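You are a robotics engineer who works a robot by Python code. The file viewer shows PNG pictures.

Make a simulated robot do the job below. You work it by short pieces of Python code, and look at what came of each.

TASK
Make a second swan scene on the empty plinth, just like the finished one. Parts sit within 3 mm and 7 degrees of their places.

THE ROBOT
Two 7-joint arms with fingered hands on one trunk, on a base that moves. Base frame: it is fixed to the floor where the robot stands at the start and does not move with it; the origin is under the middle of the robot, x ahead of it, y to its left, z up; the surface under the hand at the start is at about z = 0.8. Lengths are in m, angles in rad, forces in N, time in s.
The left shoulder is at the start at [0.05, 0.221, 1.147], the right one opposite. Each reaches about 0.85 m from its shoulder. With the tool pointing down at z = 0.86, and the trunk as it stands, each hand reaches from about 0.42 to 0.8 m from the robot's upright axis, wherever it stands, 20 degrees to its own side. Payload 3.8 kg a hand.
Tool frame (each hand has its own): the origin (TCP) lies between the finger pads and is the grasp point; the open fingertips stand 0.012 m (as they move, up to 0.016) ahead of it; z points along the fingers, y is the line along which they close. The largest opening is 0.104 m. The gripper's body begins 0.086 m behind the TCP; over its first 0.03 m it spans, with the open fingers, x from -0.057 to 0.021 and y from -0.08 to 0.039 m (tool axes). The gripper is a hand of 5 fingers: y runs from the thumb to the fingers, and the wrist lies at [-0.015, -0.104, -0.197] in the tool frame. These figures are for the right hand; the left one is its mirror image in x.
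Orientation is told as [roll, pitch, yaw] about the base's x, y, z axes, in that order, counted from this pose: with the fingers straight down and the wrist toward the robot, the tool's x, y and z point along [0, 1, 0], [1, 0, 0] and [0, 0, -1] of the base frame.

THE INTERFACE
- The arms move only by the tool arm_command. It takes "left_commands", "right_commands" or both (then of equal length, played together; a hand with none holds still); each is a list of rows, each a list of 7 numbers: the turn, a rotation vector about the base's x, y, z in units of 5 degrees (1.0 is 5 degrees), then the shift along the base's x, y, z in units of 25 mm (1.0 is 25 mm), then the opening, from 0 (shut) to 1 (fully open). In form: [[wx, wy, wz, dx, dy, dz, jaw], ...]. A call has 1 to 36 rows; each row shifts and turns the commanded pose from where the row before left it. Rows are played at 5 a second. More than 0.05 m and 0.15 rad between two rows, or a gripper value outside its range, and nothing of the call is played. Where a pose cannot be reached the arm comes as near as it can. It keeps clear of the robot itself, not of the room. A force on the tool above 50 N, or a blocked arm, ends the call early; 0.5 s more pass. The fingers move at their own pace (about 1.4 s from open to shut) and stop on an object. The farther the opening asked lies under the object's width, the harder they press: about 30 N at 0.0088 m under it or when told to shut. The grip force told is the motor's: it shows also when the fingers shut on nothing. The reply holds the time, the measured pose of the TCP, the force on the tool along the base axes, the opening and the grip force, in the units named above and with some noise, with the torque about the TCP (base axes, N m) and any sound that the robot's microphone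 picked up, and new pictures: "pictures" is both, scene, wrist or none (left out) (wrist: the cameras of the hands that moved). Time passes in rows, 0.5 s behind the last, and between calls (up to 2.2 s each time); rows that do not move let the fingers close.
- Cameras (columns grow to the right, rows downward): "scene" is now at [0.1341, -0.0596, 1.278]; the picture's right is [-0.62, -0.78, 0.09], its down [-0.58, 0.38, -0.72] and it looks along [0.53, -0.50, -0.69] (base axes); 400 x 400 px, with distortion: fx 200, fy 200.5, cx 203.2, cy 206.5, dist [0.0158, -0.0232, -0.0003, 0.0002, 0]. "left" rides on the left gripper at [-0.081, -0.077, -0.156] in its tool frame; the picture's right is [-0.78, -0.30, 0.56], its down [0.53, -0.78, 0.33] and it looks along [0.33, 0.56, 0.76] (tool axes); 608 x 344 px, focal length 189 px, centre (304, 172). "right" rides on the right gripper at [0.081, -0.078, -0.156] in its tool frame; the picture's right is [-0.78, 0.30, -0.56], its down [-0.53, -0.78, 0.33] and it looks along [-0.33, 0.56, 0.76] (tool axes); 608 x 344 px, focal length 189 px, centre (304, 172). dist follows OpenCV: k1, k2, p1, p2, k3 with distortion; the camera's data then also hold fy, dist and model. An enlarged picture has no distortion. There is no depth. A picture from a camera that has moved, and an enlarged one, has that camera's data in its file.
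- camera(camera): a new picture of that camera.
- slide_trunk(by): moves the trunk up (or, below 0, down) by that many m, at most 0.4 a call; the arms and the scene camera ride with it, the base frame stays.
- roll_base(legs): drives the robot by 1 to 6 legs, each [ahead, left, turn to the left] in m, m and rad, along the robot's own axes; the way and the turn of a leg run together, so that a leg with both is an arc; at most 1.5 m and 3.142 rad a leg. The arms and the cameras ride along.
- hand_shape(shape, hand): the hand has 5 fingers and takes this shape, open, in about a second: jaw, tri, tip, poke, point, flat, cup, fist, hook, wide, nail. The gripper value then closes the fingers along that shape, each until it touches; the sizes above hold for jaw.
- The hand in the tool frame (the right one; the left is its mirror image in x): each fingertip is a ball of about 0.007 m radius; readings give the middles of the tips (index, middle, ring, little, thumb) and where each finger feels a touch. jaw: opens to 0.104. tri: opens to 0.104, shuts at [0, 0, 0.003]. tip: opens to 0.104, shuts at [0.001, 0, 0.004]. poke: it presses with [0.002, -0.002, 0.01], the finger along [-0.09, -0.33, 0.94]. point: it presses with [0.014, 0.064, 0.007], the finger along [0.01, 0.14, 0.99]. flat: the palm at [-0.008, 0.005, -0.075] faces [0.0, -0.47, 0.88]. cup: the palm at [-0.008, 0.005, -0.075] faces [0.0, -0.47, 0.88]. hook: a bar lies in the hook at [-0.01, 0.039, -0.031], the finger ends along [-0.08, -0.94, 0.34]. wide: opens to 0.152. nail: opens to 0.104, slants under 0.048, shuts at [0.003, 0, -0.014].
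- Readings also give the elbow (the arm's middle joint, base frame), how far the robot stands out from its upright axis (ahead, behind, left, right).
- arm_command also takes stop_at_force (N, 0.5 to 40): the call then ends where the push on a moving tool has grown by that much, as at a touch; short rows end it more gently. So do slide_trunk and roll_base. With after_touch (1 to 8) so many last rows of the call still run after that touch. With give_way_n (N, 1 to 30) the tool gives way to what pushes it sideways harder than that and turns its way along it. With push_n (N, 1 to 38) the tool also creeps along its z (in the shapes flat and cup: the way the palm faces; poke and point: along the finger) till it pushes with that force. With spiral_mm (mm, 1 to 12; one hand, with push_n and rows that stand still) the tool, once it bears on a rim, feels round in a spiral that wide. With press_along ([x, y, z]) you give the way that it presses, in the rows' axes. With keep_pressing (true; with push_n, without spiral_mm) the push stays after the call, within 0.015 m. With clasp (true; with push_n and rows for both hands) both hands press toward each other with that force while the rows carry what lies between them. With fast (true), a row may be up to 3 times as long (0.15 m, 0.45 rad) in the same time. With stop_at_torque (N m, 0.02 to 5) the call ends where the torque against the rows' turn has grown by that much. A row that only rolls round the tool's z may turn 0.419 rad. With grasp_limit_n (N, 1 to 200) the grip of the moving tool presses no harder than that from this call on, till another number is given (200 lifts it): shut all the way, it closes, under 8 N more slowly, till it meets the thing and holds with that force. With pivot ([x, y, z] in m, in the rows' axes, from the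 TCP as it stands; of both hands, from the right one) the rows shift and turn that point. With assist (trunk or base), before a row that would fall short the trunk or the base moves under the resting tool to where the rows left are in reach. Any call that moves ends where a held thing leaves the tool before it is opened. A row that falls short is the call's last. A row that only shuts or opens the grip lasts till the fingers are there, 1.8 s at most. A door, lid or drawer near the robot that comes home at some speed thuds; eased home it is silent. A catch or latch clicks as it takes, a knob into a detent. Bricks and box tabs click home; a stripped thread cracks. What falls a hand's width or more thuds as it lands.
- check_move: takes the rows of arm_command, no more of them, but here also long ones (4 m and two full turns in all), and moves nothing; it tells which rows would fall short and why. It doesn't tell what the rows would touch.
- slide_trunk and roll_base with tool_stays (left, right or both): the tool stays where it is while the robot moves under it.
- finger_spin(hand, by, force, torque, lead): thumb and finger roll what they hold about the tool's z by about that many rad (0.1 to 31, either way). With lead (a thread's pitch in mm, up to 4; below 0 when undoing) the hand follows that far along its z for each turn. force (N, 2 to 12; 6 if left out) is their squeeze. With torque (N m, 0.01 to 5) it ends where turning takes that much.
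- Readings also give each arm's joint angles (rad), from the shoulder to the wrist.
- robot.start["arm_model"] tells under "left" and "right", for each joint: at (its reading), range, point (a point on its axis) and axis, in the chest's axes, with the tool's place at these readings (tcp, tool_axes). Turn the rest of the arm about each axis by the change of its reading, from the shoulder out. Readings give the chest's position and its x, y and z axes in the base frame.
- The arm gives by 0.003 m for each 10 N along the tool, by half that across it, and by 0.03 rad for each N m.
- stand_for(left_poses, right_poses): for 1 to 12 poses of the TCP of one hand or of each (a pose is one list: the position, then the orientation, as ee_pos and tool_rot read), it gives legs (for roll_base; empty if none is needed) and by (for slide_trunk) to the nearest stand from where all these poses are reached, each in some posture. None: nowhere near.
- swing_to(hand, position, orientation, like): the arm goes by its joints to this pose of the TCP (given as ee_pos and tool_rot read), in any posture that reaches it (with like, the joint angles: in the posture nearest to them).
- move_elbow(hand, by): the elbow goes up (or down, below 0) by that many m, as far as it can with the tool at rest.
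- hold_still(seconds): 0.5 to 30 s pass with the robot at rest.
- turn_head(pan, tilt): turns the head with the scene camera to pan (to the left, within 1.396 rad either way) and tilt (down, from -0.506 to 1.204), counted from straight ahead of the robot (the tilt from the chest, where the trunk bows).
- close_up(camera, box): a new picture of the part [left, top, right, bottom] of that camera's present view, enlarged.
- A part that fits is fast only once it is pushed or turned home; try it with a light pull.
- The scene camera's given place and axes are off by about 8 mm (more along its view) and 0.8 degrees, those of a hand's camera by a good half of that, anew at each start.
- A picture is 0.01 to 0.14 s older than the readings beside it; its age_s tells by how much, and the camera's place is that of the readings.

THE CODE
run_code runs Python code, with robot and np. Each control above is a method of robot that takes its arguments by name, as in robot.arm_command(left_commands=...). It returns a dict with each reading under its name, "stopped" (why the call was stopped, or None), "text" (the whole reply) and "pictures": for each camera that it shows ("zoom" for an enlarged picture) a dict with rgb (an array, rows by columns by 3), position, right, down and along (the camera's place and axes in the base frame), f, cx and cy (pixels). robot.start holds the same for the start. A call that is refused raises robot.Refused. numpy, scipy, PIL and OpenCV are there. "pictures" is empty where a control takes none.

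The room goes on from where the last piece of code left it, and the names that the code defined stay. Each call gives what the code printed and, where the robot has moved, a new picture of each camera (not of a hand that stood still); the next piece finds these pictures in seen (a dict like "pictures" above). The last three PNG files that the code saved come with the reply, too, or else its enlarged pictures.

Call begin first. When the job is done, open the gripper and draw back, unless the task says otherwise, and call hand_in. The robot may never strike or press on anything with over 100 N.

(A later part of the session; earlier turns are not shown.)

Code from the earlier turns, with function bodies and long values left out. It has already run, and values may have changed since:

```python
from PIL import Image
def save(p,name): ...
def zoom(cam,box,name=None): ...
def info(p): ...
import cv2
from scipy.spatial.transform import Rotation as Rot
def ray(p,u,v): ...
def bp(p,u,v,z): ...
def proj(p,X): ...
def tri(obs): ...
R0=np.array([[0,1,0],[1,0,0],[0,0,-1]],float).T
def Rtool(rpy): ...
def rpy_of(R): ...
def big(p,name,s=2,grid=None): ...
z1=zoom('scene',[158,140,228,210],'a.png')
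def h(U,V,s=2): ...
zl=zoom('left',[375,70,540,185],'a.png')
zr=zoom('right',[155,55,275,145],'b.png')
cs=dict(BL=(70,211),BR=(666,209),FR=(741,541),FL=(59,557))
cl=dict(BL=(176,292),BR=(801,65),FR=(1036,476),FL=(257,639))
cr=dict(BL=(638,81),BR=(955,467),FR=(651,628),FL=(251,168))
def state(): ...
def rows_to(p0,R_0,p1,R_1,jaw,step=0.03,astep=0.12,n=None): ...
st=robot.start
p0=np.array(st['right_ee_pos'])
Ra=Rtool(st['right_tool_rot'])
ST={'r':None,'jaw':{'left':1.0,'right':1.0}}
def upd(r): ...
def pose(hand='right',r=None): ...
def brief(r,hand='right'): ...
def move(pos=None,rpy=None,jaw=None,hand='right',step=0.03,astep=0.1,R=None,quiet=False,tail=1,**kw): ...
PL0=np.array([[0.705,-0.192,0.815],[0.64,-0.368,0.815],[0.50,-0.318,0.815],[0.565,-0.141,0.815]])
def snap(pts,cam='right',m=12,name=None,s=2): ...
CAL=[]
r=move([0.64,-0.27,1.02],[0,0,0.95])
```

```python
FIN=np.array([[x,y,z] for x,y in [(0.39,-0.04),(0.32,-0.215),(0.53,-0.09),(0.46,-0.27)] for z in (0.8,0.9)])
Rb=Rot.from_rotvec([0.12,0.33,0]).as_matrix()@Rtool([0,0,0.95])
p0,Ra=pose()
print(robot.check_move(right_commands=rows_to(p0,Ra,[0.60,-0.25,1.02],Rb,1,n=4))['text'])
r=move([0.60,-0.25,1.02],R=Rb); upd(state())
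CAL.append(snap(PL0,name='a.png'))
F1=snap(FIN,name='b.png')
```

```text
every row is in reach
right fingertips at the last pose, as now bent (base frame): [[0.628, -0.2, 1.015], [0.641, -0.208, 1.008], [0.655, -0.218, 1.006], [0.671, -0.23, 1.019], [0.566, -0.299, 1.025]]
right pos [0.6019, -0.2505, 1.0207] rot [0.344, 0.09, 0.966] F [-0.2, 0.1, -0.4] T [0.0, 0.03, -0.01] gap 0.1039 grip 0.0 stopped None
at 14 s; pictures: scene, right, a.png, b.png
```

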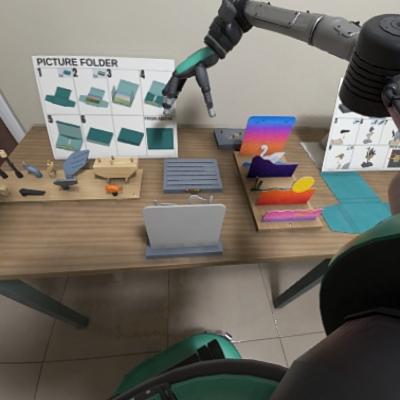

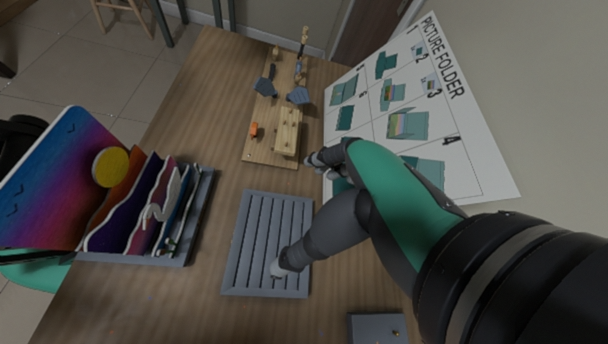

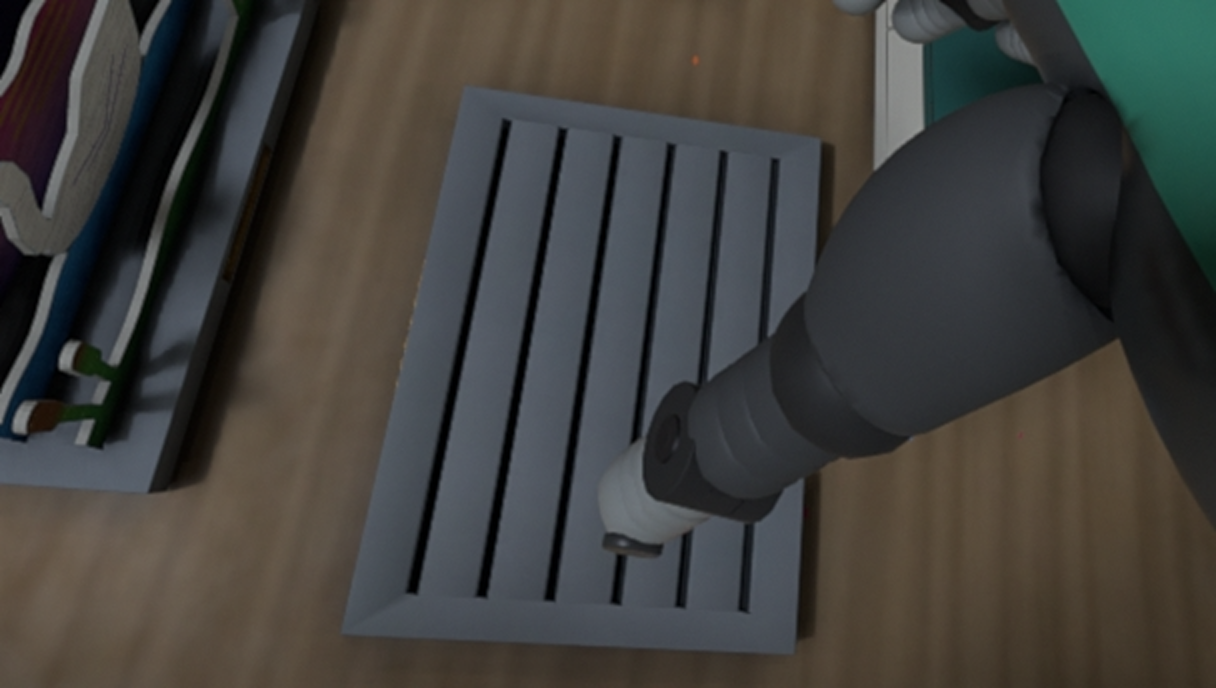

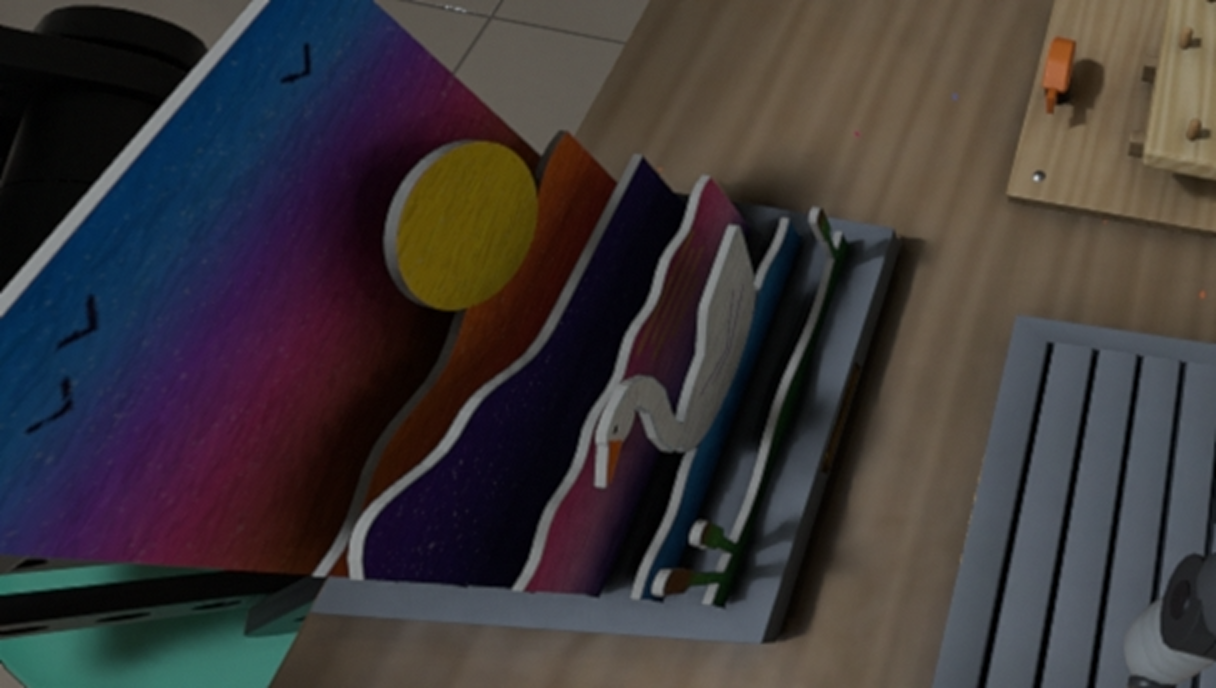

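```python
views=[([0.62,-0.31,1.00],[0,0,-0.35]),([0.60,-0.28,0.93],[0,0,-0.35]),([0.57,-0.30,1.03],[0,-0.3,-0.35]),([0.55,-0.33,1.04],[0.3,0.0,-0.6]),([0.60,-0.30,1.02],[-0.1,0.2,-0.1])]
for i,(p,a) in enumerate(views):
    p0,Ra=pose()
    t=robot.check_move(right_commands=rows_to(p0,Ra,p,Rtool(a),1,n=4))['text']
    if not t.startswith('every'): print(i,t); continue
    move(p,a); upd(state()); CAL.append(snap(PL0))
def sheet(ps,name,cols=2):
    ims=[np.asarray(p['rgb']).astype(np.uint8) for p in ps]
    while len(ims)%cols: ims.append(np.zeros_like(ims[0]))
    Image.fromarray(np.vstack([np.hstack(ims[i:i+cols]) for i in range(0,len(ims),cols)])).save(name)
sheet(CAL[4:],'a.png')
```

```text
right pos [0.6192, -0.3101, 1.0002] rot [0.003, -0.001, -0.35] F [0.4, -0.3, 0.4] T [-0.02, -0.04, 0.04] gap 0.1039 grip 0.1 stopped None
right pos [0.5989, -0.2805, 0.9285] rot [-0.004, -0.001, -0.353] F [0.2, -0.3, -0.4] T [-0.01, -0.04, -0.01] gap 0.1039 grip 0.0 stopped None
right pos [0.5743, -0.2994, 1.0307] rot [0.003, -0.298, -0.351] F [-0.5, -0.3, -0.1] T [0.0, -0.04, 0.0] gap 0.1039 grip 0.0 stopped None
right pos [0.5484, -0.328, 1.0399] rot [0.297, -0.001, -0.601] F [-0.2, 0.4, -0.1] T [0.0, -0.02, 0.02] gap 0.1039 grip 0.0 stopped None
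right pos [0.5988, -0.3005, 1.0189] rot [-0.103, 0.202, -0.098] F [-0.4, 0.4, 0.4] T [-0.01, 0.04, -0.02] gap 0.1039 grip 0.0 stopped None
at 25 s; pictures: scene, right, a.png
```

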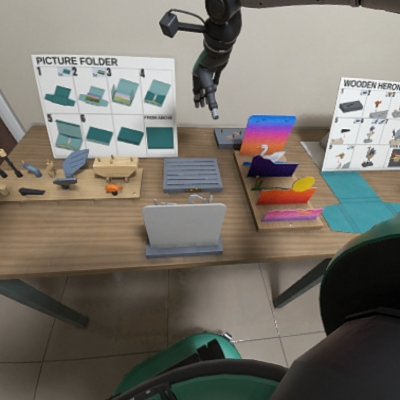

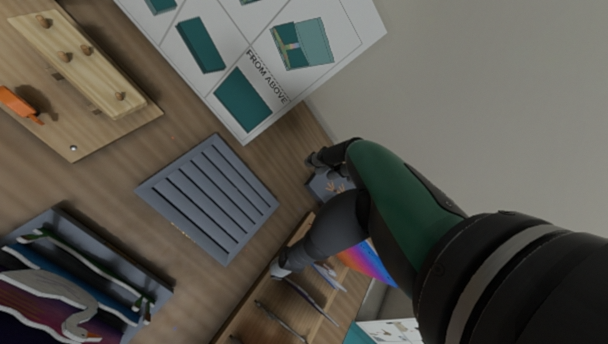

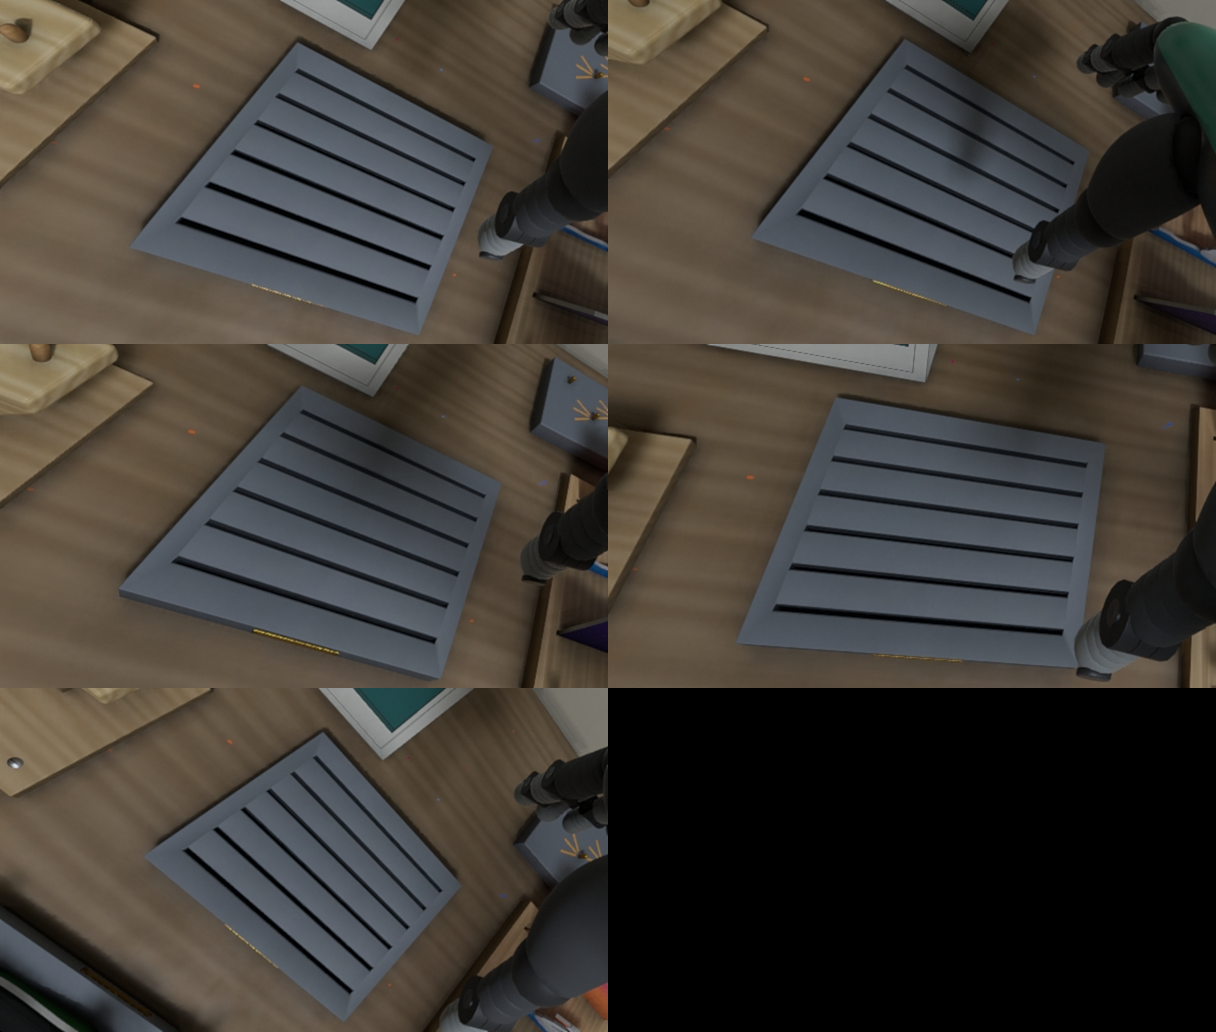

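```python
from scipy.optimize import least_squares
from scipy.ndimage import map_coordinates, gaussian_filter
def corr(p,c):
    Rc=np.stack([p['right'],p['down'],p['along']],1)
    U,_,Vt=np.linalg.svd(Rc); Rc=U@Vt
    q=dict(p); q['position']=np.array(p['position'])+Rc@c[:3]
    Rn=Rc@Rot.from_rotvec(c[3:6]).as_matrix()
    q['right'],q['down'],q['along']=Rn[:,0],Rn[:,1],Rn[:,2]
    return q
def frame(g):  # local: a = away from robot, b = to the left, z up
    return Rot.from_euler('z',g[3]).as_matrix(),np.array(g[:3])
def W(g,P):
    R_,t=frame(g); return np.asarray(P,float)@R_.T+t
man=[ [h(*x) for x in [(573,96),(972,344),(806,652),(266,405)]],
 [h(*x) for x in [(721,82),(877,458),(495,670),(305,158)]],
 [h(*x) for x in [(876,178),(792,659),(270,661),(506,76)]],
 [h(*x) for x in [(820,138),(795,654),(341,633),(464,86)]],
 [(299,42),(493,147),(419,334),(130,246)],
 [(x-608,y) for x,y in [(903,38),(1089,152),(1033,333),(753,237)]],
 [(x,y-344) for x,y in [(302,386),(501,484),(441,674),(120,590)]],
 [(x-608,y-344) for x,y in [(838,397),(1105,443),(np.nan,np.nan),(737,643)]],
 [(x,y-688) for x,y in [(323,730),(461,884),(345,1021),(144,856)]]]
def res(x):
    c=x[:6];g=x[6:10];A,B=x[10:12]
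    P=W(g,[[A,B,0],[A,-B,0],[-A,-B,0],[-A,B,0]])
    o=[(proj(corr(p,c),P)-np.array(m)).ravel() for p,m in zip(CAL,man)]
    o=np.concatenate(o); return o[~np.isnan(o)]
s=least_squares(res,[0,0,0,0,0,0,0.6,-0.255,0.815,-0.35,0.075,0.093],x_scale=0.01)
print(s.x, np.sqrt(np.mean(s.fun**2))); print(s.fun.round(1))
J=s.jac; print(np.sqrt(np.diag(np.linalg.inv(J.T@J)))*np.sqrt(np.mean(s.fun**2)))
x0=s.x
q=corr(CAL[1],x0[:6]); R_,t=frame(x0[6:10])
for uv in [(382,174),(543,603),(455,159),(611,567),(520,146),(672,535),(581,134),(728,505),(636,123),(781,478),(688,112),(829,453)]:
    print((bp(q,*h(*uv),t[2])-t)@R_)
```

```text
[-0.0019  0.0005 -0.0043  0.0015  0.0145  0.0024  0.5917 -0.261   0.8168 -0.3461  0.0742  0.0925] 1.0273708990862742
[-0.6 -0.6 -0.2 -0.4  1.3  1.6 -0.5 -0.6 -0.9 -0.3  0.9  0.4 -0.3  1.  -0.5 -0.2 -0.9  1.  -0.8 -0.7  1.3  0.4  0.3  1.1 -1.2  0.5 -0.4 -1.9  0.6
  0.4 -0.4  0.7 -1.3  0.3 -0.7 -1.4 -0.4 -0.1 -0.5  0.2  1.9  1.  -0.5 -1.7  1.1  1.1 -2.   0.4  0.4 -0.9  0.5 -1.6  0.3  3.3  0.2 -2.  -0.8  0.
  0.8  0.2  0.9 -0.7  1.   2.   0.3  0.1 -0.7 -1.3  1.6 -1.4]
[0.001  0.0011 0.0009 0.0025 0.0024 0.0024 0.0003 0.0002 0.001  0.0023 0.0003 0.0004]
[-0.0554  0.0812  0.    ]
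[-0.0557 -0.0801  0.    ]
[-0.033   0.0812  0.    ]
[-0.0336 -0.0801  0.    ]
[-0.0112  0.0812  0.    ]
[-0.0118 -0.0801  0.    ]
[0.0111 0.081  0.    ]
[ 0.0101 -0.0799  0.    ]
[0.0329 0.0809 0.    ]
[ 0.0326 -0.0801  0.    ]
[0.0554 0.0811 0.    ]
[ 0.0548 -0.0802  0.    ]
at 25 s; pictures: none, as the robot has not moved
```

```python
def gray(p,s=0.6): return gaussian_filter(np.asarray(p['rgb'],float).mean(2),s)
def slot_edges(m):
    s0,pitch,w,L=m; E=[]
    for i in range(6):
        a=s0+i*pitch
        for b in np.linspace(-0.075,0.075,16):
            E.append(([a-w/2,b,0],[0,1,0],[-1,0,0])); E.append(([a+w/2,b,0],[0,1,0],[1,0,0]))
        for da in (-0.0004,0.0004):
            E.append(([a+da,L/2,0],[1,0,0],[0,1,0])); E.append(([a+da,-L/2,0],[1,0,0],[0,-1,0]))
    return [np.array(e,float) for e in zip(*E)]
def measure(p,G,Pw,Tw,Nw,rng=3.0,sign=1,minc=3):
    uv=proj(p,Pw); t=proj(p,Pw+Tw*0.001)-uv; t/=np.linalg.norm(t,axis=1)[:,None]
    n=np.stack([-t[:,1],t[:,0]],1); o=proj(p,Pw+Nw*0.001)-uv; n*=np.sign((n*o).sum(1))[:,None]
    ss=np.arange(-rng,rng+0.01,0.1)
    X=uv[:,None,:]+ss[None,:,None]*n[:,None,:]
    I=map_coordinates(G,[X[...,1],X[...,0]],order=3,mode='nearest')
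    d=np.gradient(I,0.1,axis=1); d=d*sign if sign else np.abs(d)
    k=d.argmax(1); ok=(k>1)&(k<len(ss)-2)&(d.max(1)>minc)&(uv[:,0]>3)&(uv[:,1]>3)&(uv[:,0]<G.shape[1]-4)&(uv[:,1]<G.shape[0]-4)
    return uv+ss[k][:,None]*n,n,ok
def fit_plinth(views,c,g,m,fitc=True,fitm=True,sp=0.0003,sr=0.0008,its=4,verbose=True):
    Gs=[gray(p) for p in views]; nv=len(views); dv=np.zeros((nv,6))
    for it in range(its):
        P,T,N=slot_edges(m); R_,t=frame(g)
        M=[measure(corr(corr(p,c),d),G,W(g,P),T@R_.T,N@R_.T,rng=3.5 if it<2 else 2) for p,G,d in zip(views,Gs,dv)]
        def rs(x):
            c_=x[:6] if fitc else c; g_=x[6:10]; m_=x[10:14] if fitm else m; d_=x[14:].reshape(nv,6)
            Pw=W(g_,slot_edges(m_)[0]); o=[]
            for p,(uv,n,ok),d in zip(views,M,d_):
                o.append((((proj(corr(corr(p,c_),d),Pw)-uv)*n).sum(1))[ok]/1.0)
            o.append((d_/np.array([sp]*3+[sr]*3)).ravel()*0.3)
            o.append([(x[10]+2.5*x[11])*1e5] if fitm else [0])
            return np.concatenate(o)
        s=least_squares(rs,np.r_[c,g,m,dv.ravel()],x_scale=0.001,loss='soft_l1',f_scale=0.4,max_nfev=15)
        if fitc:c=s.x[:6]
        if fitm:m=s.x[10:14]
        g=s.x[6:10];dv=s.x[14:].reshape(nv,6)
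        if verbose: print('c',c,'g',g,'m',m,'med',np.median(np.abs(s.fun)),[int(o[2].sum()) for o in M])
    return c,g,m,dv
g=x0[6:10].copy(); g[:3]=W(g,[-0.0003,0.0005,0])
cR,gP,mP,dv=fit_plinth(CAL,x0[:6],g,np.array([-0.055,0.022,0.0036,0.1615]))
print((dv*1000).round(2))
```

```text
c [ 0.0008 -0.0012 -0.0038 -0.0027  0.0101  0.005 ] g [ 0.5916 -0.2607  0.8189 -0.3505] m [-0.0551  0.022   0.0035  0.1617] med 0.08268269751750912 [216, 216, 216, 192, 216, 207, 216, 216, 216]
c [ 0.0009 -0.0011 -0.0037 -0.0025  0.0097  0.0051] g [ 0.5916 -0.2606  0.8189 -0.3504] m [-0.0551  0.022   0.0035  0.1617] med 0.09710194160602682 [216, 216, 216, 191, 216, 207, 216, 216, 216]
c [ 0.0009 -0.001  -0.0038 -0.0024  0.0098  0.0051] g [ 0.5916 -0.2606  0.8189 -0.3503] m [-0.0551  0.022   0.0035  0.1617] med 0.0990369566705686 [216, 216, 216, 189, 216, 206, 216, 216, 216]
c [ 0.0009 -0.001  -0.0038 -0.0023  0.0098  0.0049] g [ 0.5916 -0.2607  0.8189 -0.3502] m [-0.0551  0.022   0.0035  0.1617] med 0.09928981448647232 [216, 216, 216, 189, 216, 206, 216, 216, 216]
[[-0.03 -0.13  0.02  0.77 -0.44 -1.36]
 [ 0.24  0.19 -0.89 -0.42  0.29 -0.29]
 [-0.09  0.35  0.85 -0.83  0.72  0.28]
 [-0.18  0.05  0.63  0.48 -1.97 -1.22]
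 [-0.24  0.07 -0.09 -0.58 -0.26  0.52]
 [-0.2   0.07 -1.07 -0.09 -0.52 -0.24]
 [ 0.4  -0.25 -0.01  0.49  0.55  0.15]
 [ 0.28 -0.16 -0.22  0.33  0.55  0.79]
 [-0.05 -0.14  0.47 -0.19  0.21  0.78]]
at 25 s; pictures: none, as the robot has not moved
```

```python
RP,tP=frame(gP)
def L(P): return (np.asarray(P)-tP)@RP      # world -> plinth frame
def Wp(P): return np.asarray(P,float)@RP.T+tP
YAW=gP[3]
RK=Wp([[a,b,z] for a in(-0.24,0.14) for b in (-0.36,-0.15) for z in (-0.02,0.02)])
RV=[]
move(Wp([-0.10,-0.27,0.23]),[0,0,YAW]); upd(state())
RV.append(snap(Wp([[a,b,z] for a in(-0.10,0.12) for b in (-0.35,-0.17) for z in (0,0.06)]),name='a.png'))
move(Wp([-0.12,-0.36,0.20]),[0,-0.2,YAW+0.3]); upd(state())
RV.append(snap(Wp([[a,b,z] for a in(-0.10,0.12) for b in (-0.35,-0.17) for z in (0,0.06)]),name='b.png'))
RV.append(snap(Wp([[a,b,z] for a in(-0.22,-0.05) for b in (-0.35,-0.17) for z in (0,0.06)]),name='c.png'))
```

```text
right pos [0.4042, -0.4794, 1.0477] rot [0.001, -0.001, -0.35] F [0.6, 0.4, -0.8] T [-0.01, 0.02, 0.03] gap 0.1039 grip 0.0 stopped None
right pos [0.3565, -0.5593, 1.0182] rot [-0.003, -0.203, -0.049] F [-0.8, -0.4, -0.8] T [0.0, 0.01, -0.02] gap 0.1039 grip 0.0 stopped None
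at 30 s; pictures: scene, right, a.png, b.png, c.png
```

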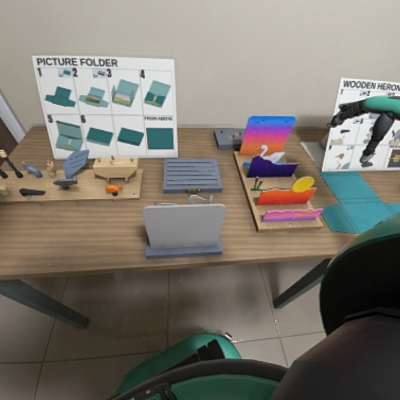

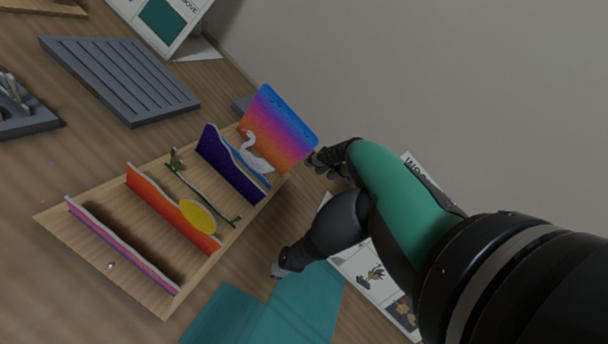

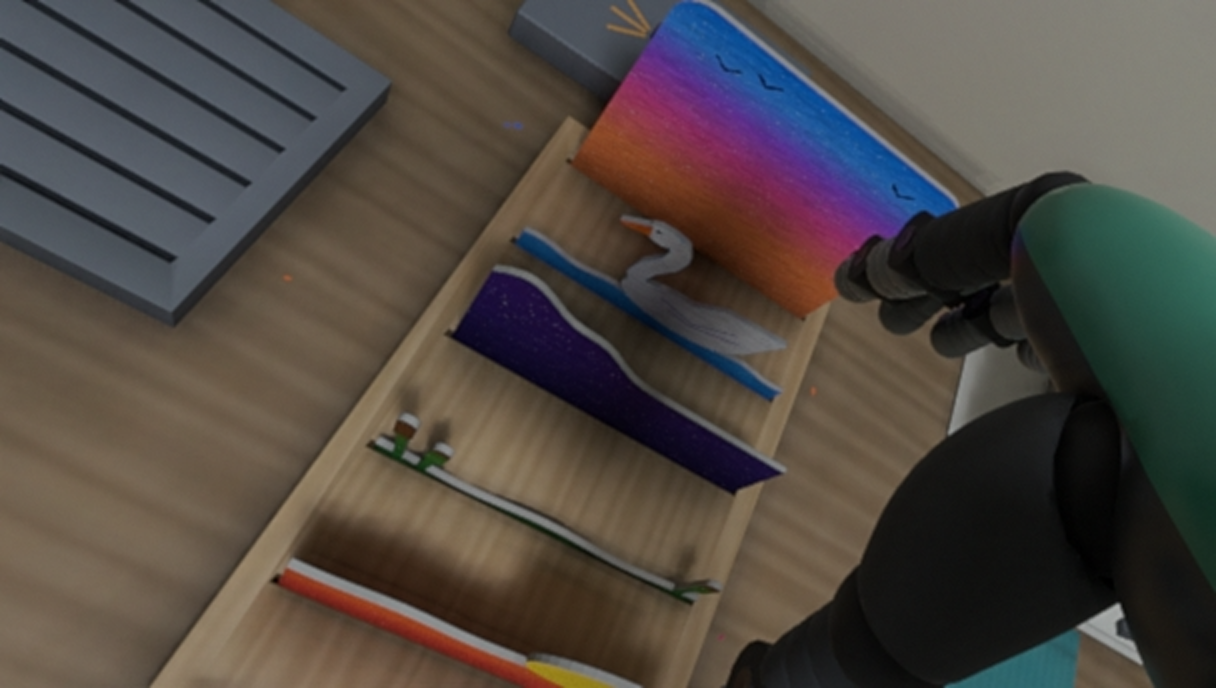

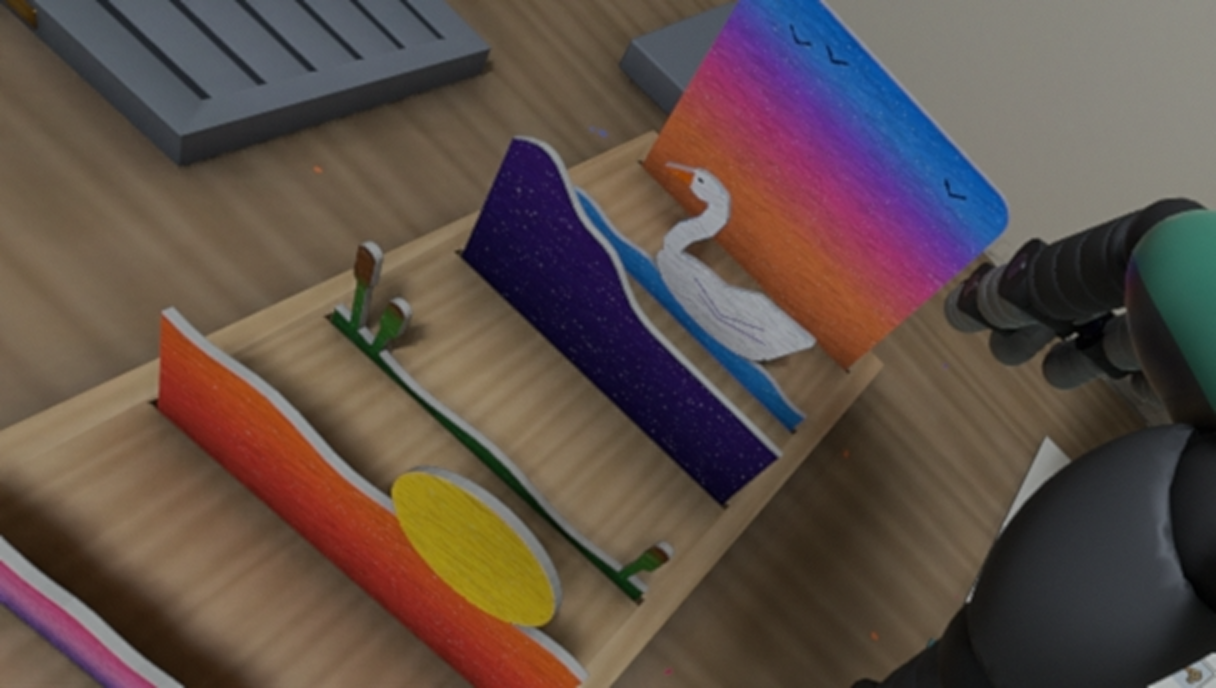

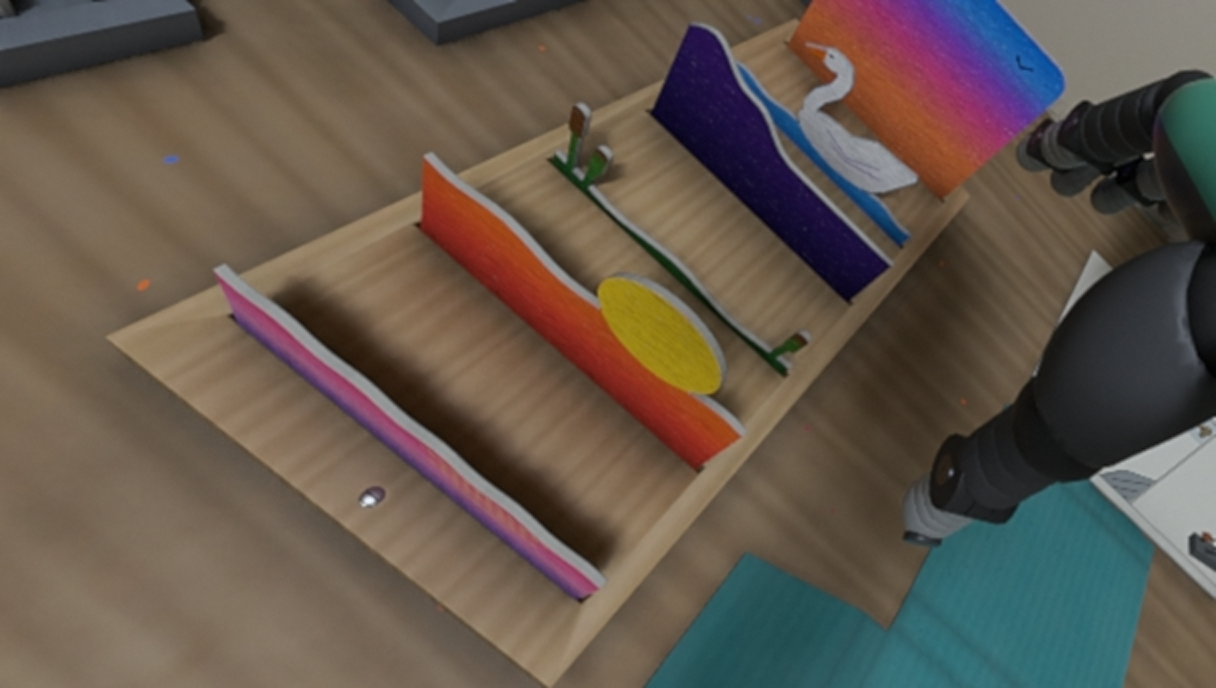

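```python
Q=[corr(p,cR) for p in RV]
pts={'sky_L':[(0,567,161),(1,639,162)],'sky_R':[(0,803,319),(1,847,372)],
'swan_L':[(0,511,240)],'swan_R':[(0,772,402),(1,793,433)],
'purple_L':[(0,446,334),(1,457,252)],'purple_R':[(0,734,493),(1,724,507)],
'reed_L':[(0,367,445),(1,327,316)],'reed_R':[(0,692,604),(1,639,603)],
'sun_L':[(0,272,580),(1,152,403)],'sun_R':[(2,699,472)],'pink_L':[(2,228,317)],'pink_R':[(2,582,601)],
'cornerBL':[(0,569,116),(1,652,130)],'dot':[(0,287,278),(1,318,169)],'cFL':[(2,107,338)],'cFR':[(2,549,687)],'cBR':[(1,882,367)]}
for k,o in pts.items():
    if len(o)>1:
        X,e=tri([(Q[i],*h(u,v)) for i,u,v in o]); print(k,L(X),e.round(4),end=' ')
    else: print(k,end=' ')
    print([L(bp(Q[i],*h(u,v),tP[2])) for i,u,v in o])
```

```text
sky_L [ 0.0931 -0.1809  0.0007] [0. 0.] [array([ 0.0936, -0.1809, -0.    ]), array([ 0.0938, -0.1806,  0.    ])]
sky_R [ 0.0937 -0.3437  0.0006] [0.0001 0.0001] [array([ 0.0943, -0.344 ,  0.    ]), array([ 0.0943, -0.3437,  0.    ])]
swan_L [array([ 0.0338, -0.1807,  0.    ])]
swan_R [ 0.0324 -0.3441  0.0025] [0.0001 0.0001] [array([ 0.0337, -0.3451,  0.    ]), array([ 0.0346, -0.3444,  0.    ])]
purple_L [-0.0263 -0.1811  0.0004] [0.0001 0.0001] [array([-0.0262, -0.181 ,  0.    ]), array([-0.026 , -0.1809,  0.    ])]
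purple_R [-0.0251 -0.344  -0.0003] [0. 0.] [array([-0.0252, -0.3439,  0.    ]), array([-0.0254, -0.3439,  0.    ])]
reed_L [-0.0857 -0.1807 -0.0004] [0.0002 0.0002] [array([-0.086 , -0.1807,  0.    ]), array([-0.0857, -0.181 ,  0.    ])]
reed_R [-0.0857 -0.3447  0.0007] [0.0002 0.0002] [array([-0.0857, -0.3448,  0.    ]), array([-0.0852, -0.3448,  0.    ])]
sun_L [-0.1455 -0.1805 -0.0019] [0.0001 0.0001] [array([-0.1456, -0.1806,  0.    ]), array([-0.1462, -0.1812,  0.    ])]
sun_R [array([-0.1456, -0.3451,  0.    ])]
pink_L [array([-0.2068, -0.181 ,  0.    ])]
pink_R [array([-0.2053, -0.3452,  0.    ])]
cornerBL [ 0.1182 -0.1681  0.0016] [0.0004 0.0004] [array([ 0.1198, -0.1683,  0.    ]), array([ 0.1194, -0.1673,  0.    ])]
dot [-0.0319 -0.1128 -0.0192] [0.0001 0.0001] [array([-0.039 , -0.1163,  0.    ]), array([-0.0433, -0.1237,  0.    ])]
cFL [array([-0.2293, -0.1694,  0.    ])]
cFR [array([-0.2289, -0.3576,  0.    ])]
cBR [array([ 0.1183, -0.3571,  0.    ])]
at 30 s; pictures: none, as the robot has not moved
```

```python
from PIL import ImageDraw
RA=dict(sky=0.094,swan=0.034,purple=-0.026,reed=-0.0858,sun=-0.1456,pink=-0.206); RB=-0.2627
def rect(q,O,U,V,ur,vr,ppm=3,grid=0.01):
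    us=np.arange(ur[0],ur[1],0.001/ppm); vs=np.arange(vr[1],vr[0],-0.001/ppm)
    uu,vv=np.meshgrid(us,vs); X=np.array(O)+uu[...,None]*np.array(U)+vv[...,None]*np.array(V)
    uv=proj(q,X.reshape(-1,3)).reshape(*uu.shape,2).astype(np.float32)
    im=cv2.remap(np.asarray(q['rgb']).astype(np.uint8),uv[...,0],uv[...,1],cv2.INTER_CUBIC)
    im=np.clip(im.astype(float)*1.3,0,255).astype(np.uint8)
    I=Image.fromarray(im); d=ImageDraw.Draw(I,'RGBA')
    if grid:
        for k in range(int(np.ceil(ur[0]/grid)),int(ur[1]/grid)+1):
            x=(k*grid-ur[0])*1000*ppm; d.line([(x,0),(x,im.shape[0])],fill=(255,255,255,130 if k==0 else 45))
            if k%2==0:d.text((x+1,0),'%g'%round(k*grid*1000,1),fill=(255,255,0,255))
        for k in range(int(np.ceil(vr[0]/grid)),int(vr[1]/grid)+1):
            y=(vr[1]-k*grid)*1000*ppm; d.line([(0,y),(im.shape[1],y)],fill=(255,255,255,130 if k==0 else 45))
            d.text((0,y-10),'%g'%round(k*grid*1000,1),fill=(255,255,0,255))
    return np.asarray(I)
ea,eb,ez=RP[:,0],RP[:,1],np.array([0,0,1.])
ims=[]
for n,i in dict(reed=1,swan=1,pink=2,purple=1,sun=2,sky=1).items():
    ims.append(rect(Q[i],Wp([RA[n],RB,0]),-eb,ez,(-0.1,0.1),(-0.01,0.09) if n not in('sun','sky') else (-0.01,0.14)))
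Image.fromarray(np.vstack([np.hstack(ims[i:i+2]) for i in (0,2,4)])).save('a.png')
```

```text
at 30 s; pictures: a.png
```

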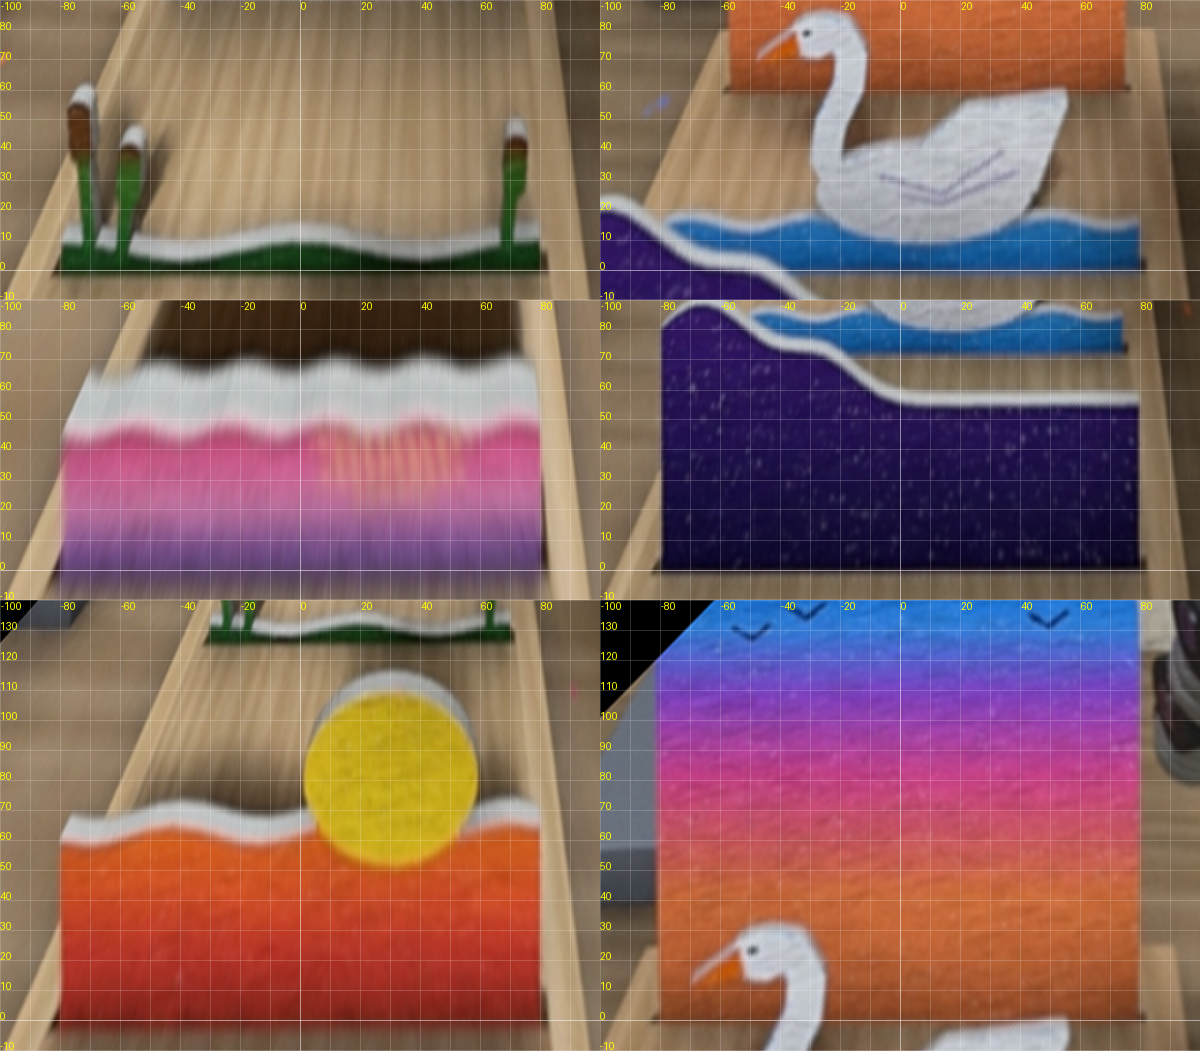

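```python
p0,Ra=pose()
tp=[0.50,-0.22,1.14]
print(robot.check_move(right_commands=rows_to(p0,Ra,tp,Rtool([0,0,1.1]),1,n=6))['text'])
move([0.42,-0.45,1.08],[0,0,0.2])
move(tp,[0,0,1.1],jaw=0.15,tail=6)
r=robot.turn_head(pan=-0.45,tilt=0.1); upd(r)
def hand_side(name=None,cam='scene',c=None):
    p,R_=pose()
    pts=[p+R_@np.array([0,y,z]) for y in(-0.11,0.09) for z in (-0.16,0.03)]
    z=snap(np.array(pts),cam=cam,m=3)
    if c is not None: z=corr(z,c)
    im=rect(z,p,R_[:,1],-R_[:,2],(-0.11,0.09),(-0.03,0.16),ppm=3)
    if name: Image.fromarray(im).save(name)
    return im
im1=hand_side('a.png'); print(ST['r']['right_fingertips'],ST['r']['right_finger_gap'])
```

```text
every row is in reach
right fingertips at the last pose, as now bent (base frame): [[0.521, -0.165, 1.138], [0.536, -0.172, 1.137], [0.551, -0.179, 1.141], [0.564, -0.188, 1.16], [0.473, -0.272, 1.14]]
right pos [0.4182, -0.4505, 1.0803] rot [0.001, 0.003, 0.195] F [0.1, 0.9, 0.6] T [-0.02, 0.01, -0.02] gap 0.1039 grip 0.1 stopped None
right pos [0.5019, -0.2147, 1.1436] rot [0.004, 0.001, 1.103] F [0.4, 0.6, -0.3] T [0.01, 0.01, 0.0] gap 0.0155 grip 0.1 stopped None
[[0.0067, 0.0152, 0.0034], [-0.0106, 0.0148, 0.0043], [-0.0276, 0.0144, -0.0002], [-0.0435, 0.0165, -0.0122], [0.0006, -0.0164, 0.0028]] 0.0155
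at 37 s; pictures: scene, right, a.png
```

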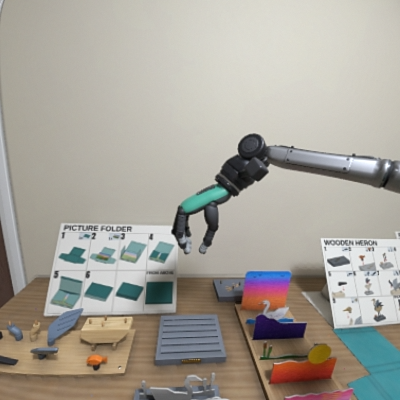

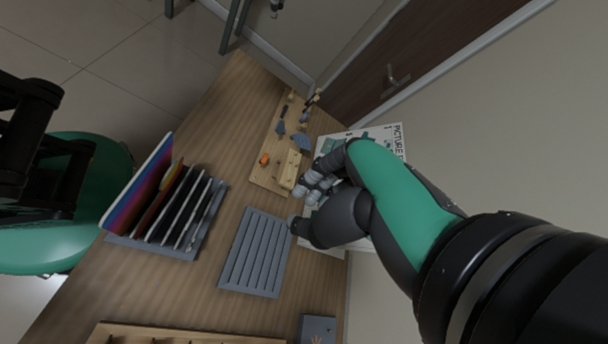

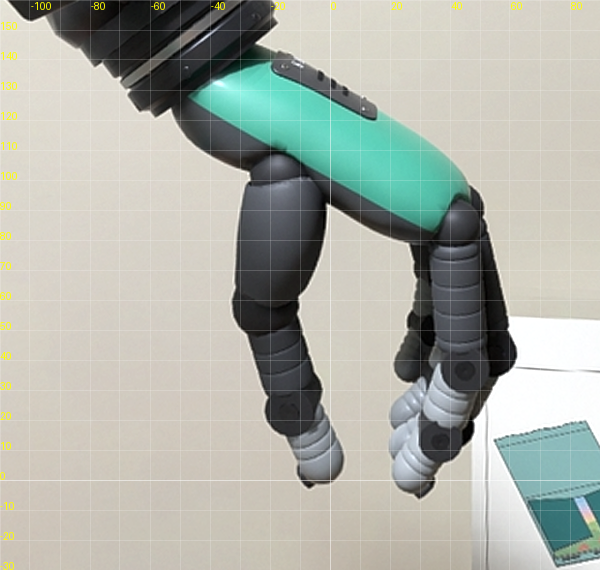

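```python
def grip(j,hand='right',n=1,**kw):
    r=robot.arm_command(**{hand+'_commands':[[0,0,0,0,0,0,j]]*n},**kw); upd(r); ST['jaw'][hand]=j; return r
ims=[]
for sh in ('tri','tip','nail'):
    upd(robot.hand_shape(shape=sh,hand='right'))
    for j in (0.13,0.03):
        r=grip(j,n=3); print(sh,j,r['right_finger_gap'],r['right_fingertips'])
        ims.append(hand_side())
Image.fromarray(np.vstack([np.hstack(ims[0::2]),np.hstack(ims[1::2])])).save('a.png')
```

```text
tri 0.13 0.0135 [[0.0078, 0.0142, 0.0039], [-0.0087, 0.0142, 0.0041], [-0.0252, -0.0072, -0.0549], [-0.0372, -0.0086, -0.0608], [0.0003, -0.0144, 0.0025]]
tri 0.03 0.0031 [[0.0091, 0.0076, 0.0043], [-0.0087, 0.0082, 0.0034], [-0.0253, -0.0066, -0.0571], [-0.0364, -0.0081, -0.0631], [0.0001, -0.0096, 0.0032]]
tip 0.13 0.0126 [[0.0005, 0.0134, 0.0044], [-0.0087, -0.0037, -0.0468], [-0.0247, -0.0068, -0.0551], [-0.0361, -0.0076, -0.062], [0.0, -0.0142, 0.0028]]
tip 0.03 0.0018 [[0.0009, 0.0091, 0.0046], [-0.0072, -0.0041, -0.0474], [-0.0247, -0.0068, -0.0551], [-0.0361, -0.0076, -0.062], [-0.0008, -0.01, 0.0029]]
nail 0.13 0.0143 [[0.0032, 0.0129, -0.0141], [-0.0097, -0.0038, -0.0472], [-0.0254, -0.0069, -0.0546], [-0.0363, -0.0078, -0.0621], [0.003, -0.0158, -0.0149]]
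nail 0.03 0.002 [[0.0043, 0.0069, -0.013], [-0.0097, -0.0038, -0.0472], [-0.0254, -0.0069, -0.0546], [-0.0363, -0.0084, -0.0609], [0.0035, -0.0088, -0.0154]]
at 51 s; pictures: scene, right, a.png
```

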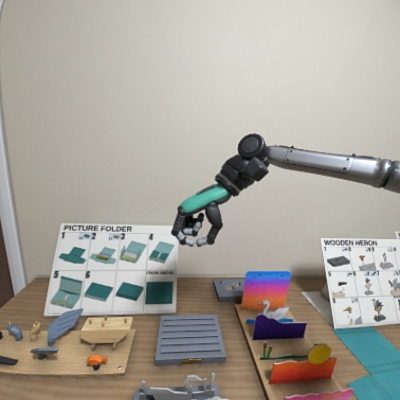

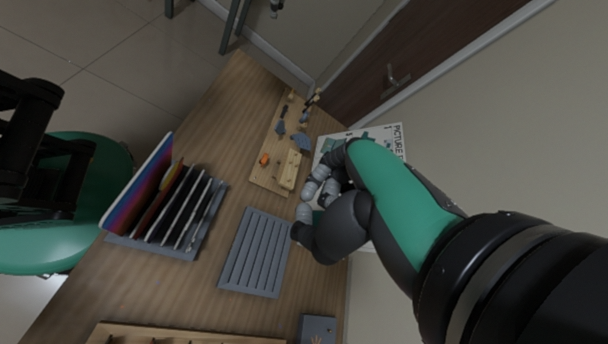

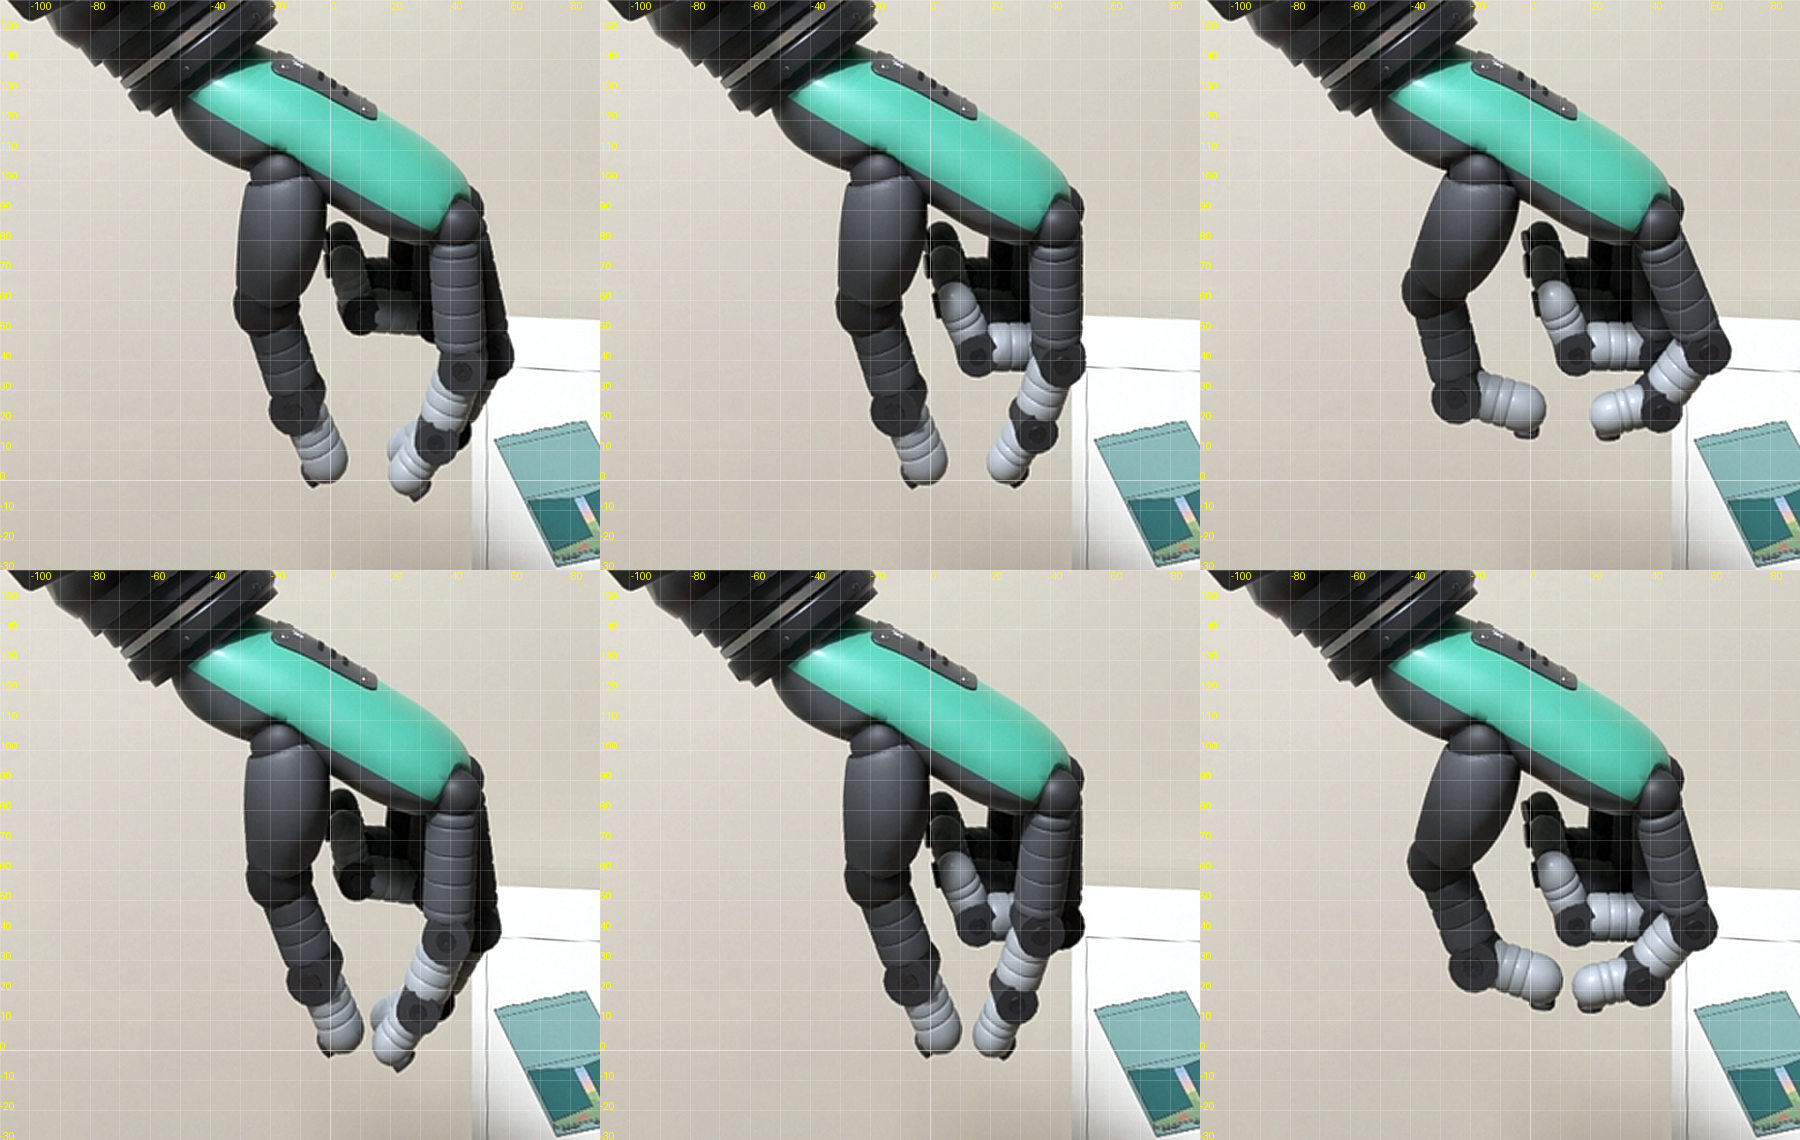

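```python
upd(robot.hand_shape(shape='tri',hand='right')); ST['jaw']['right']=1.0
grip(0.15)
upd(robot.turn_head(pan=-0.55,tilt=0.75))
def mv(abz,rpy=(0,0,0),**kw):
    R_=RP@Rot.from_euler('xyz',rpy).as_matrix()@R0
    r=move(Wp(abz),R=R_,quiet=True,**kw); rep(r,kw.get('hand','right')); return r
def lp(hand='right',r=None):
    p,R_=pose(hand,r); return L(p),Rot.from_matrix(RP.T@R_@R0.T).as_euler('xyz')
def rep(r,hand='right'):
    p,a=lp(hand,r)
    print(hand[0],'abz',(p*1000).round(2),'rpy',a.round(4),'F',(np.array(r[hand+'_wrist_force'])@RP).round(2),'T',(np.array(r[hand+'_wrist_torque'])@RP).round(3),'gap',r[hand+'_finger_gap'],'grip',r[hand+'_grip_force'],r['stopped'] or '')
mv([-0.06,-0.15,0.25],(0,0,0.6))
mv([-0.084,-0.2627,0.20])
mv([-0.084,-0.2627,0.13]); rep(upd(state()))
def rack_pts(n,z=0.05,da=0.01): return Wp([[RA[n]+a,RB+b,zz] for a in (-da,da) for b in (-0.09,0.09) for zz in (0,z)])
RV.append(snap(rack_pts('reed'),name='a.png',m=4))
```

```text
r abz [ -58.41 -152.22  246.71] rpy [ 0.001  -0.004   0.5992] F [0.79 0.18 0.9 ] T [-0.006 -0.013 -0.03 ] gap 0.016 grip 0.0 
r abz [ -84.21 -261.72  200.51] rpy [-0.005   0.001   0.0032] F [0.34 1.4  0.1 ] T [ 0.032  0.001 -0.02 ] gap 0.016 grip 0.1 
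r abz [ -82.8  -262.38  130.71] rpy [ 0.005   0.001  -0.0028] F [-0.97  0.61  0.8 ] T [-0.016  0.015  0.02 ] gap 0.016 grip 0.1 
r abz [ -82.9  -262.41  130.91] rpy [ 0.005  -0.001  -0.0028] F [-0.45  0.37  0.1 ] T [-0.013  0.006 -0.01 ] gap 0.016 grip 0.1
at 61 s; pictures: scene, right, a.png
```

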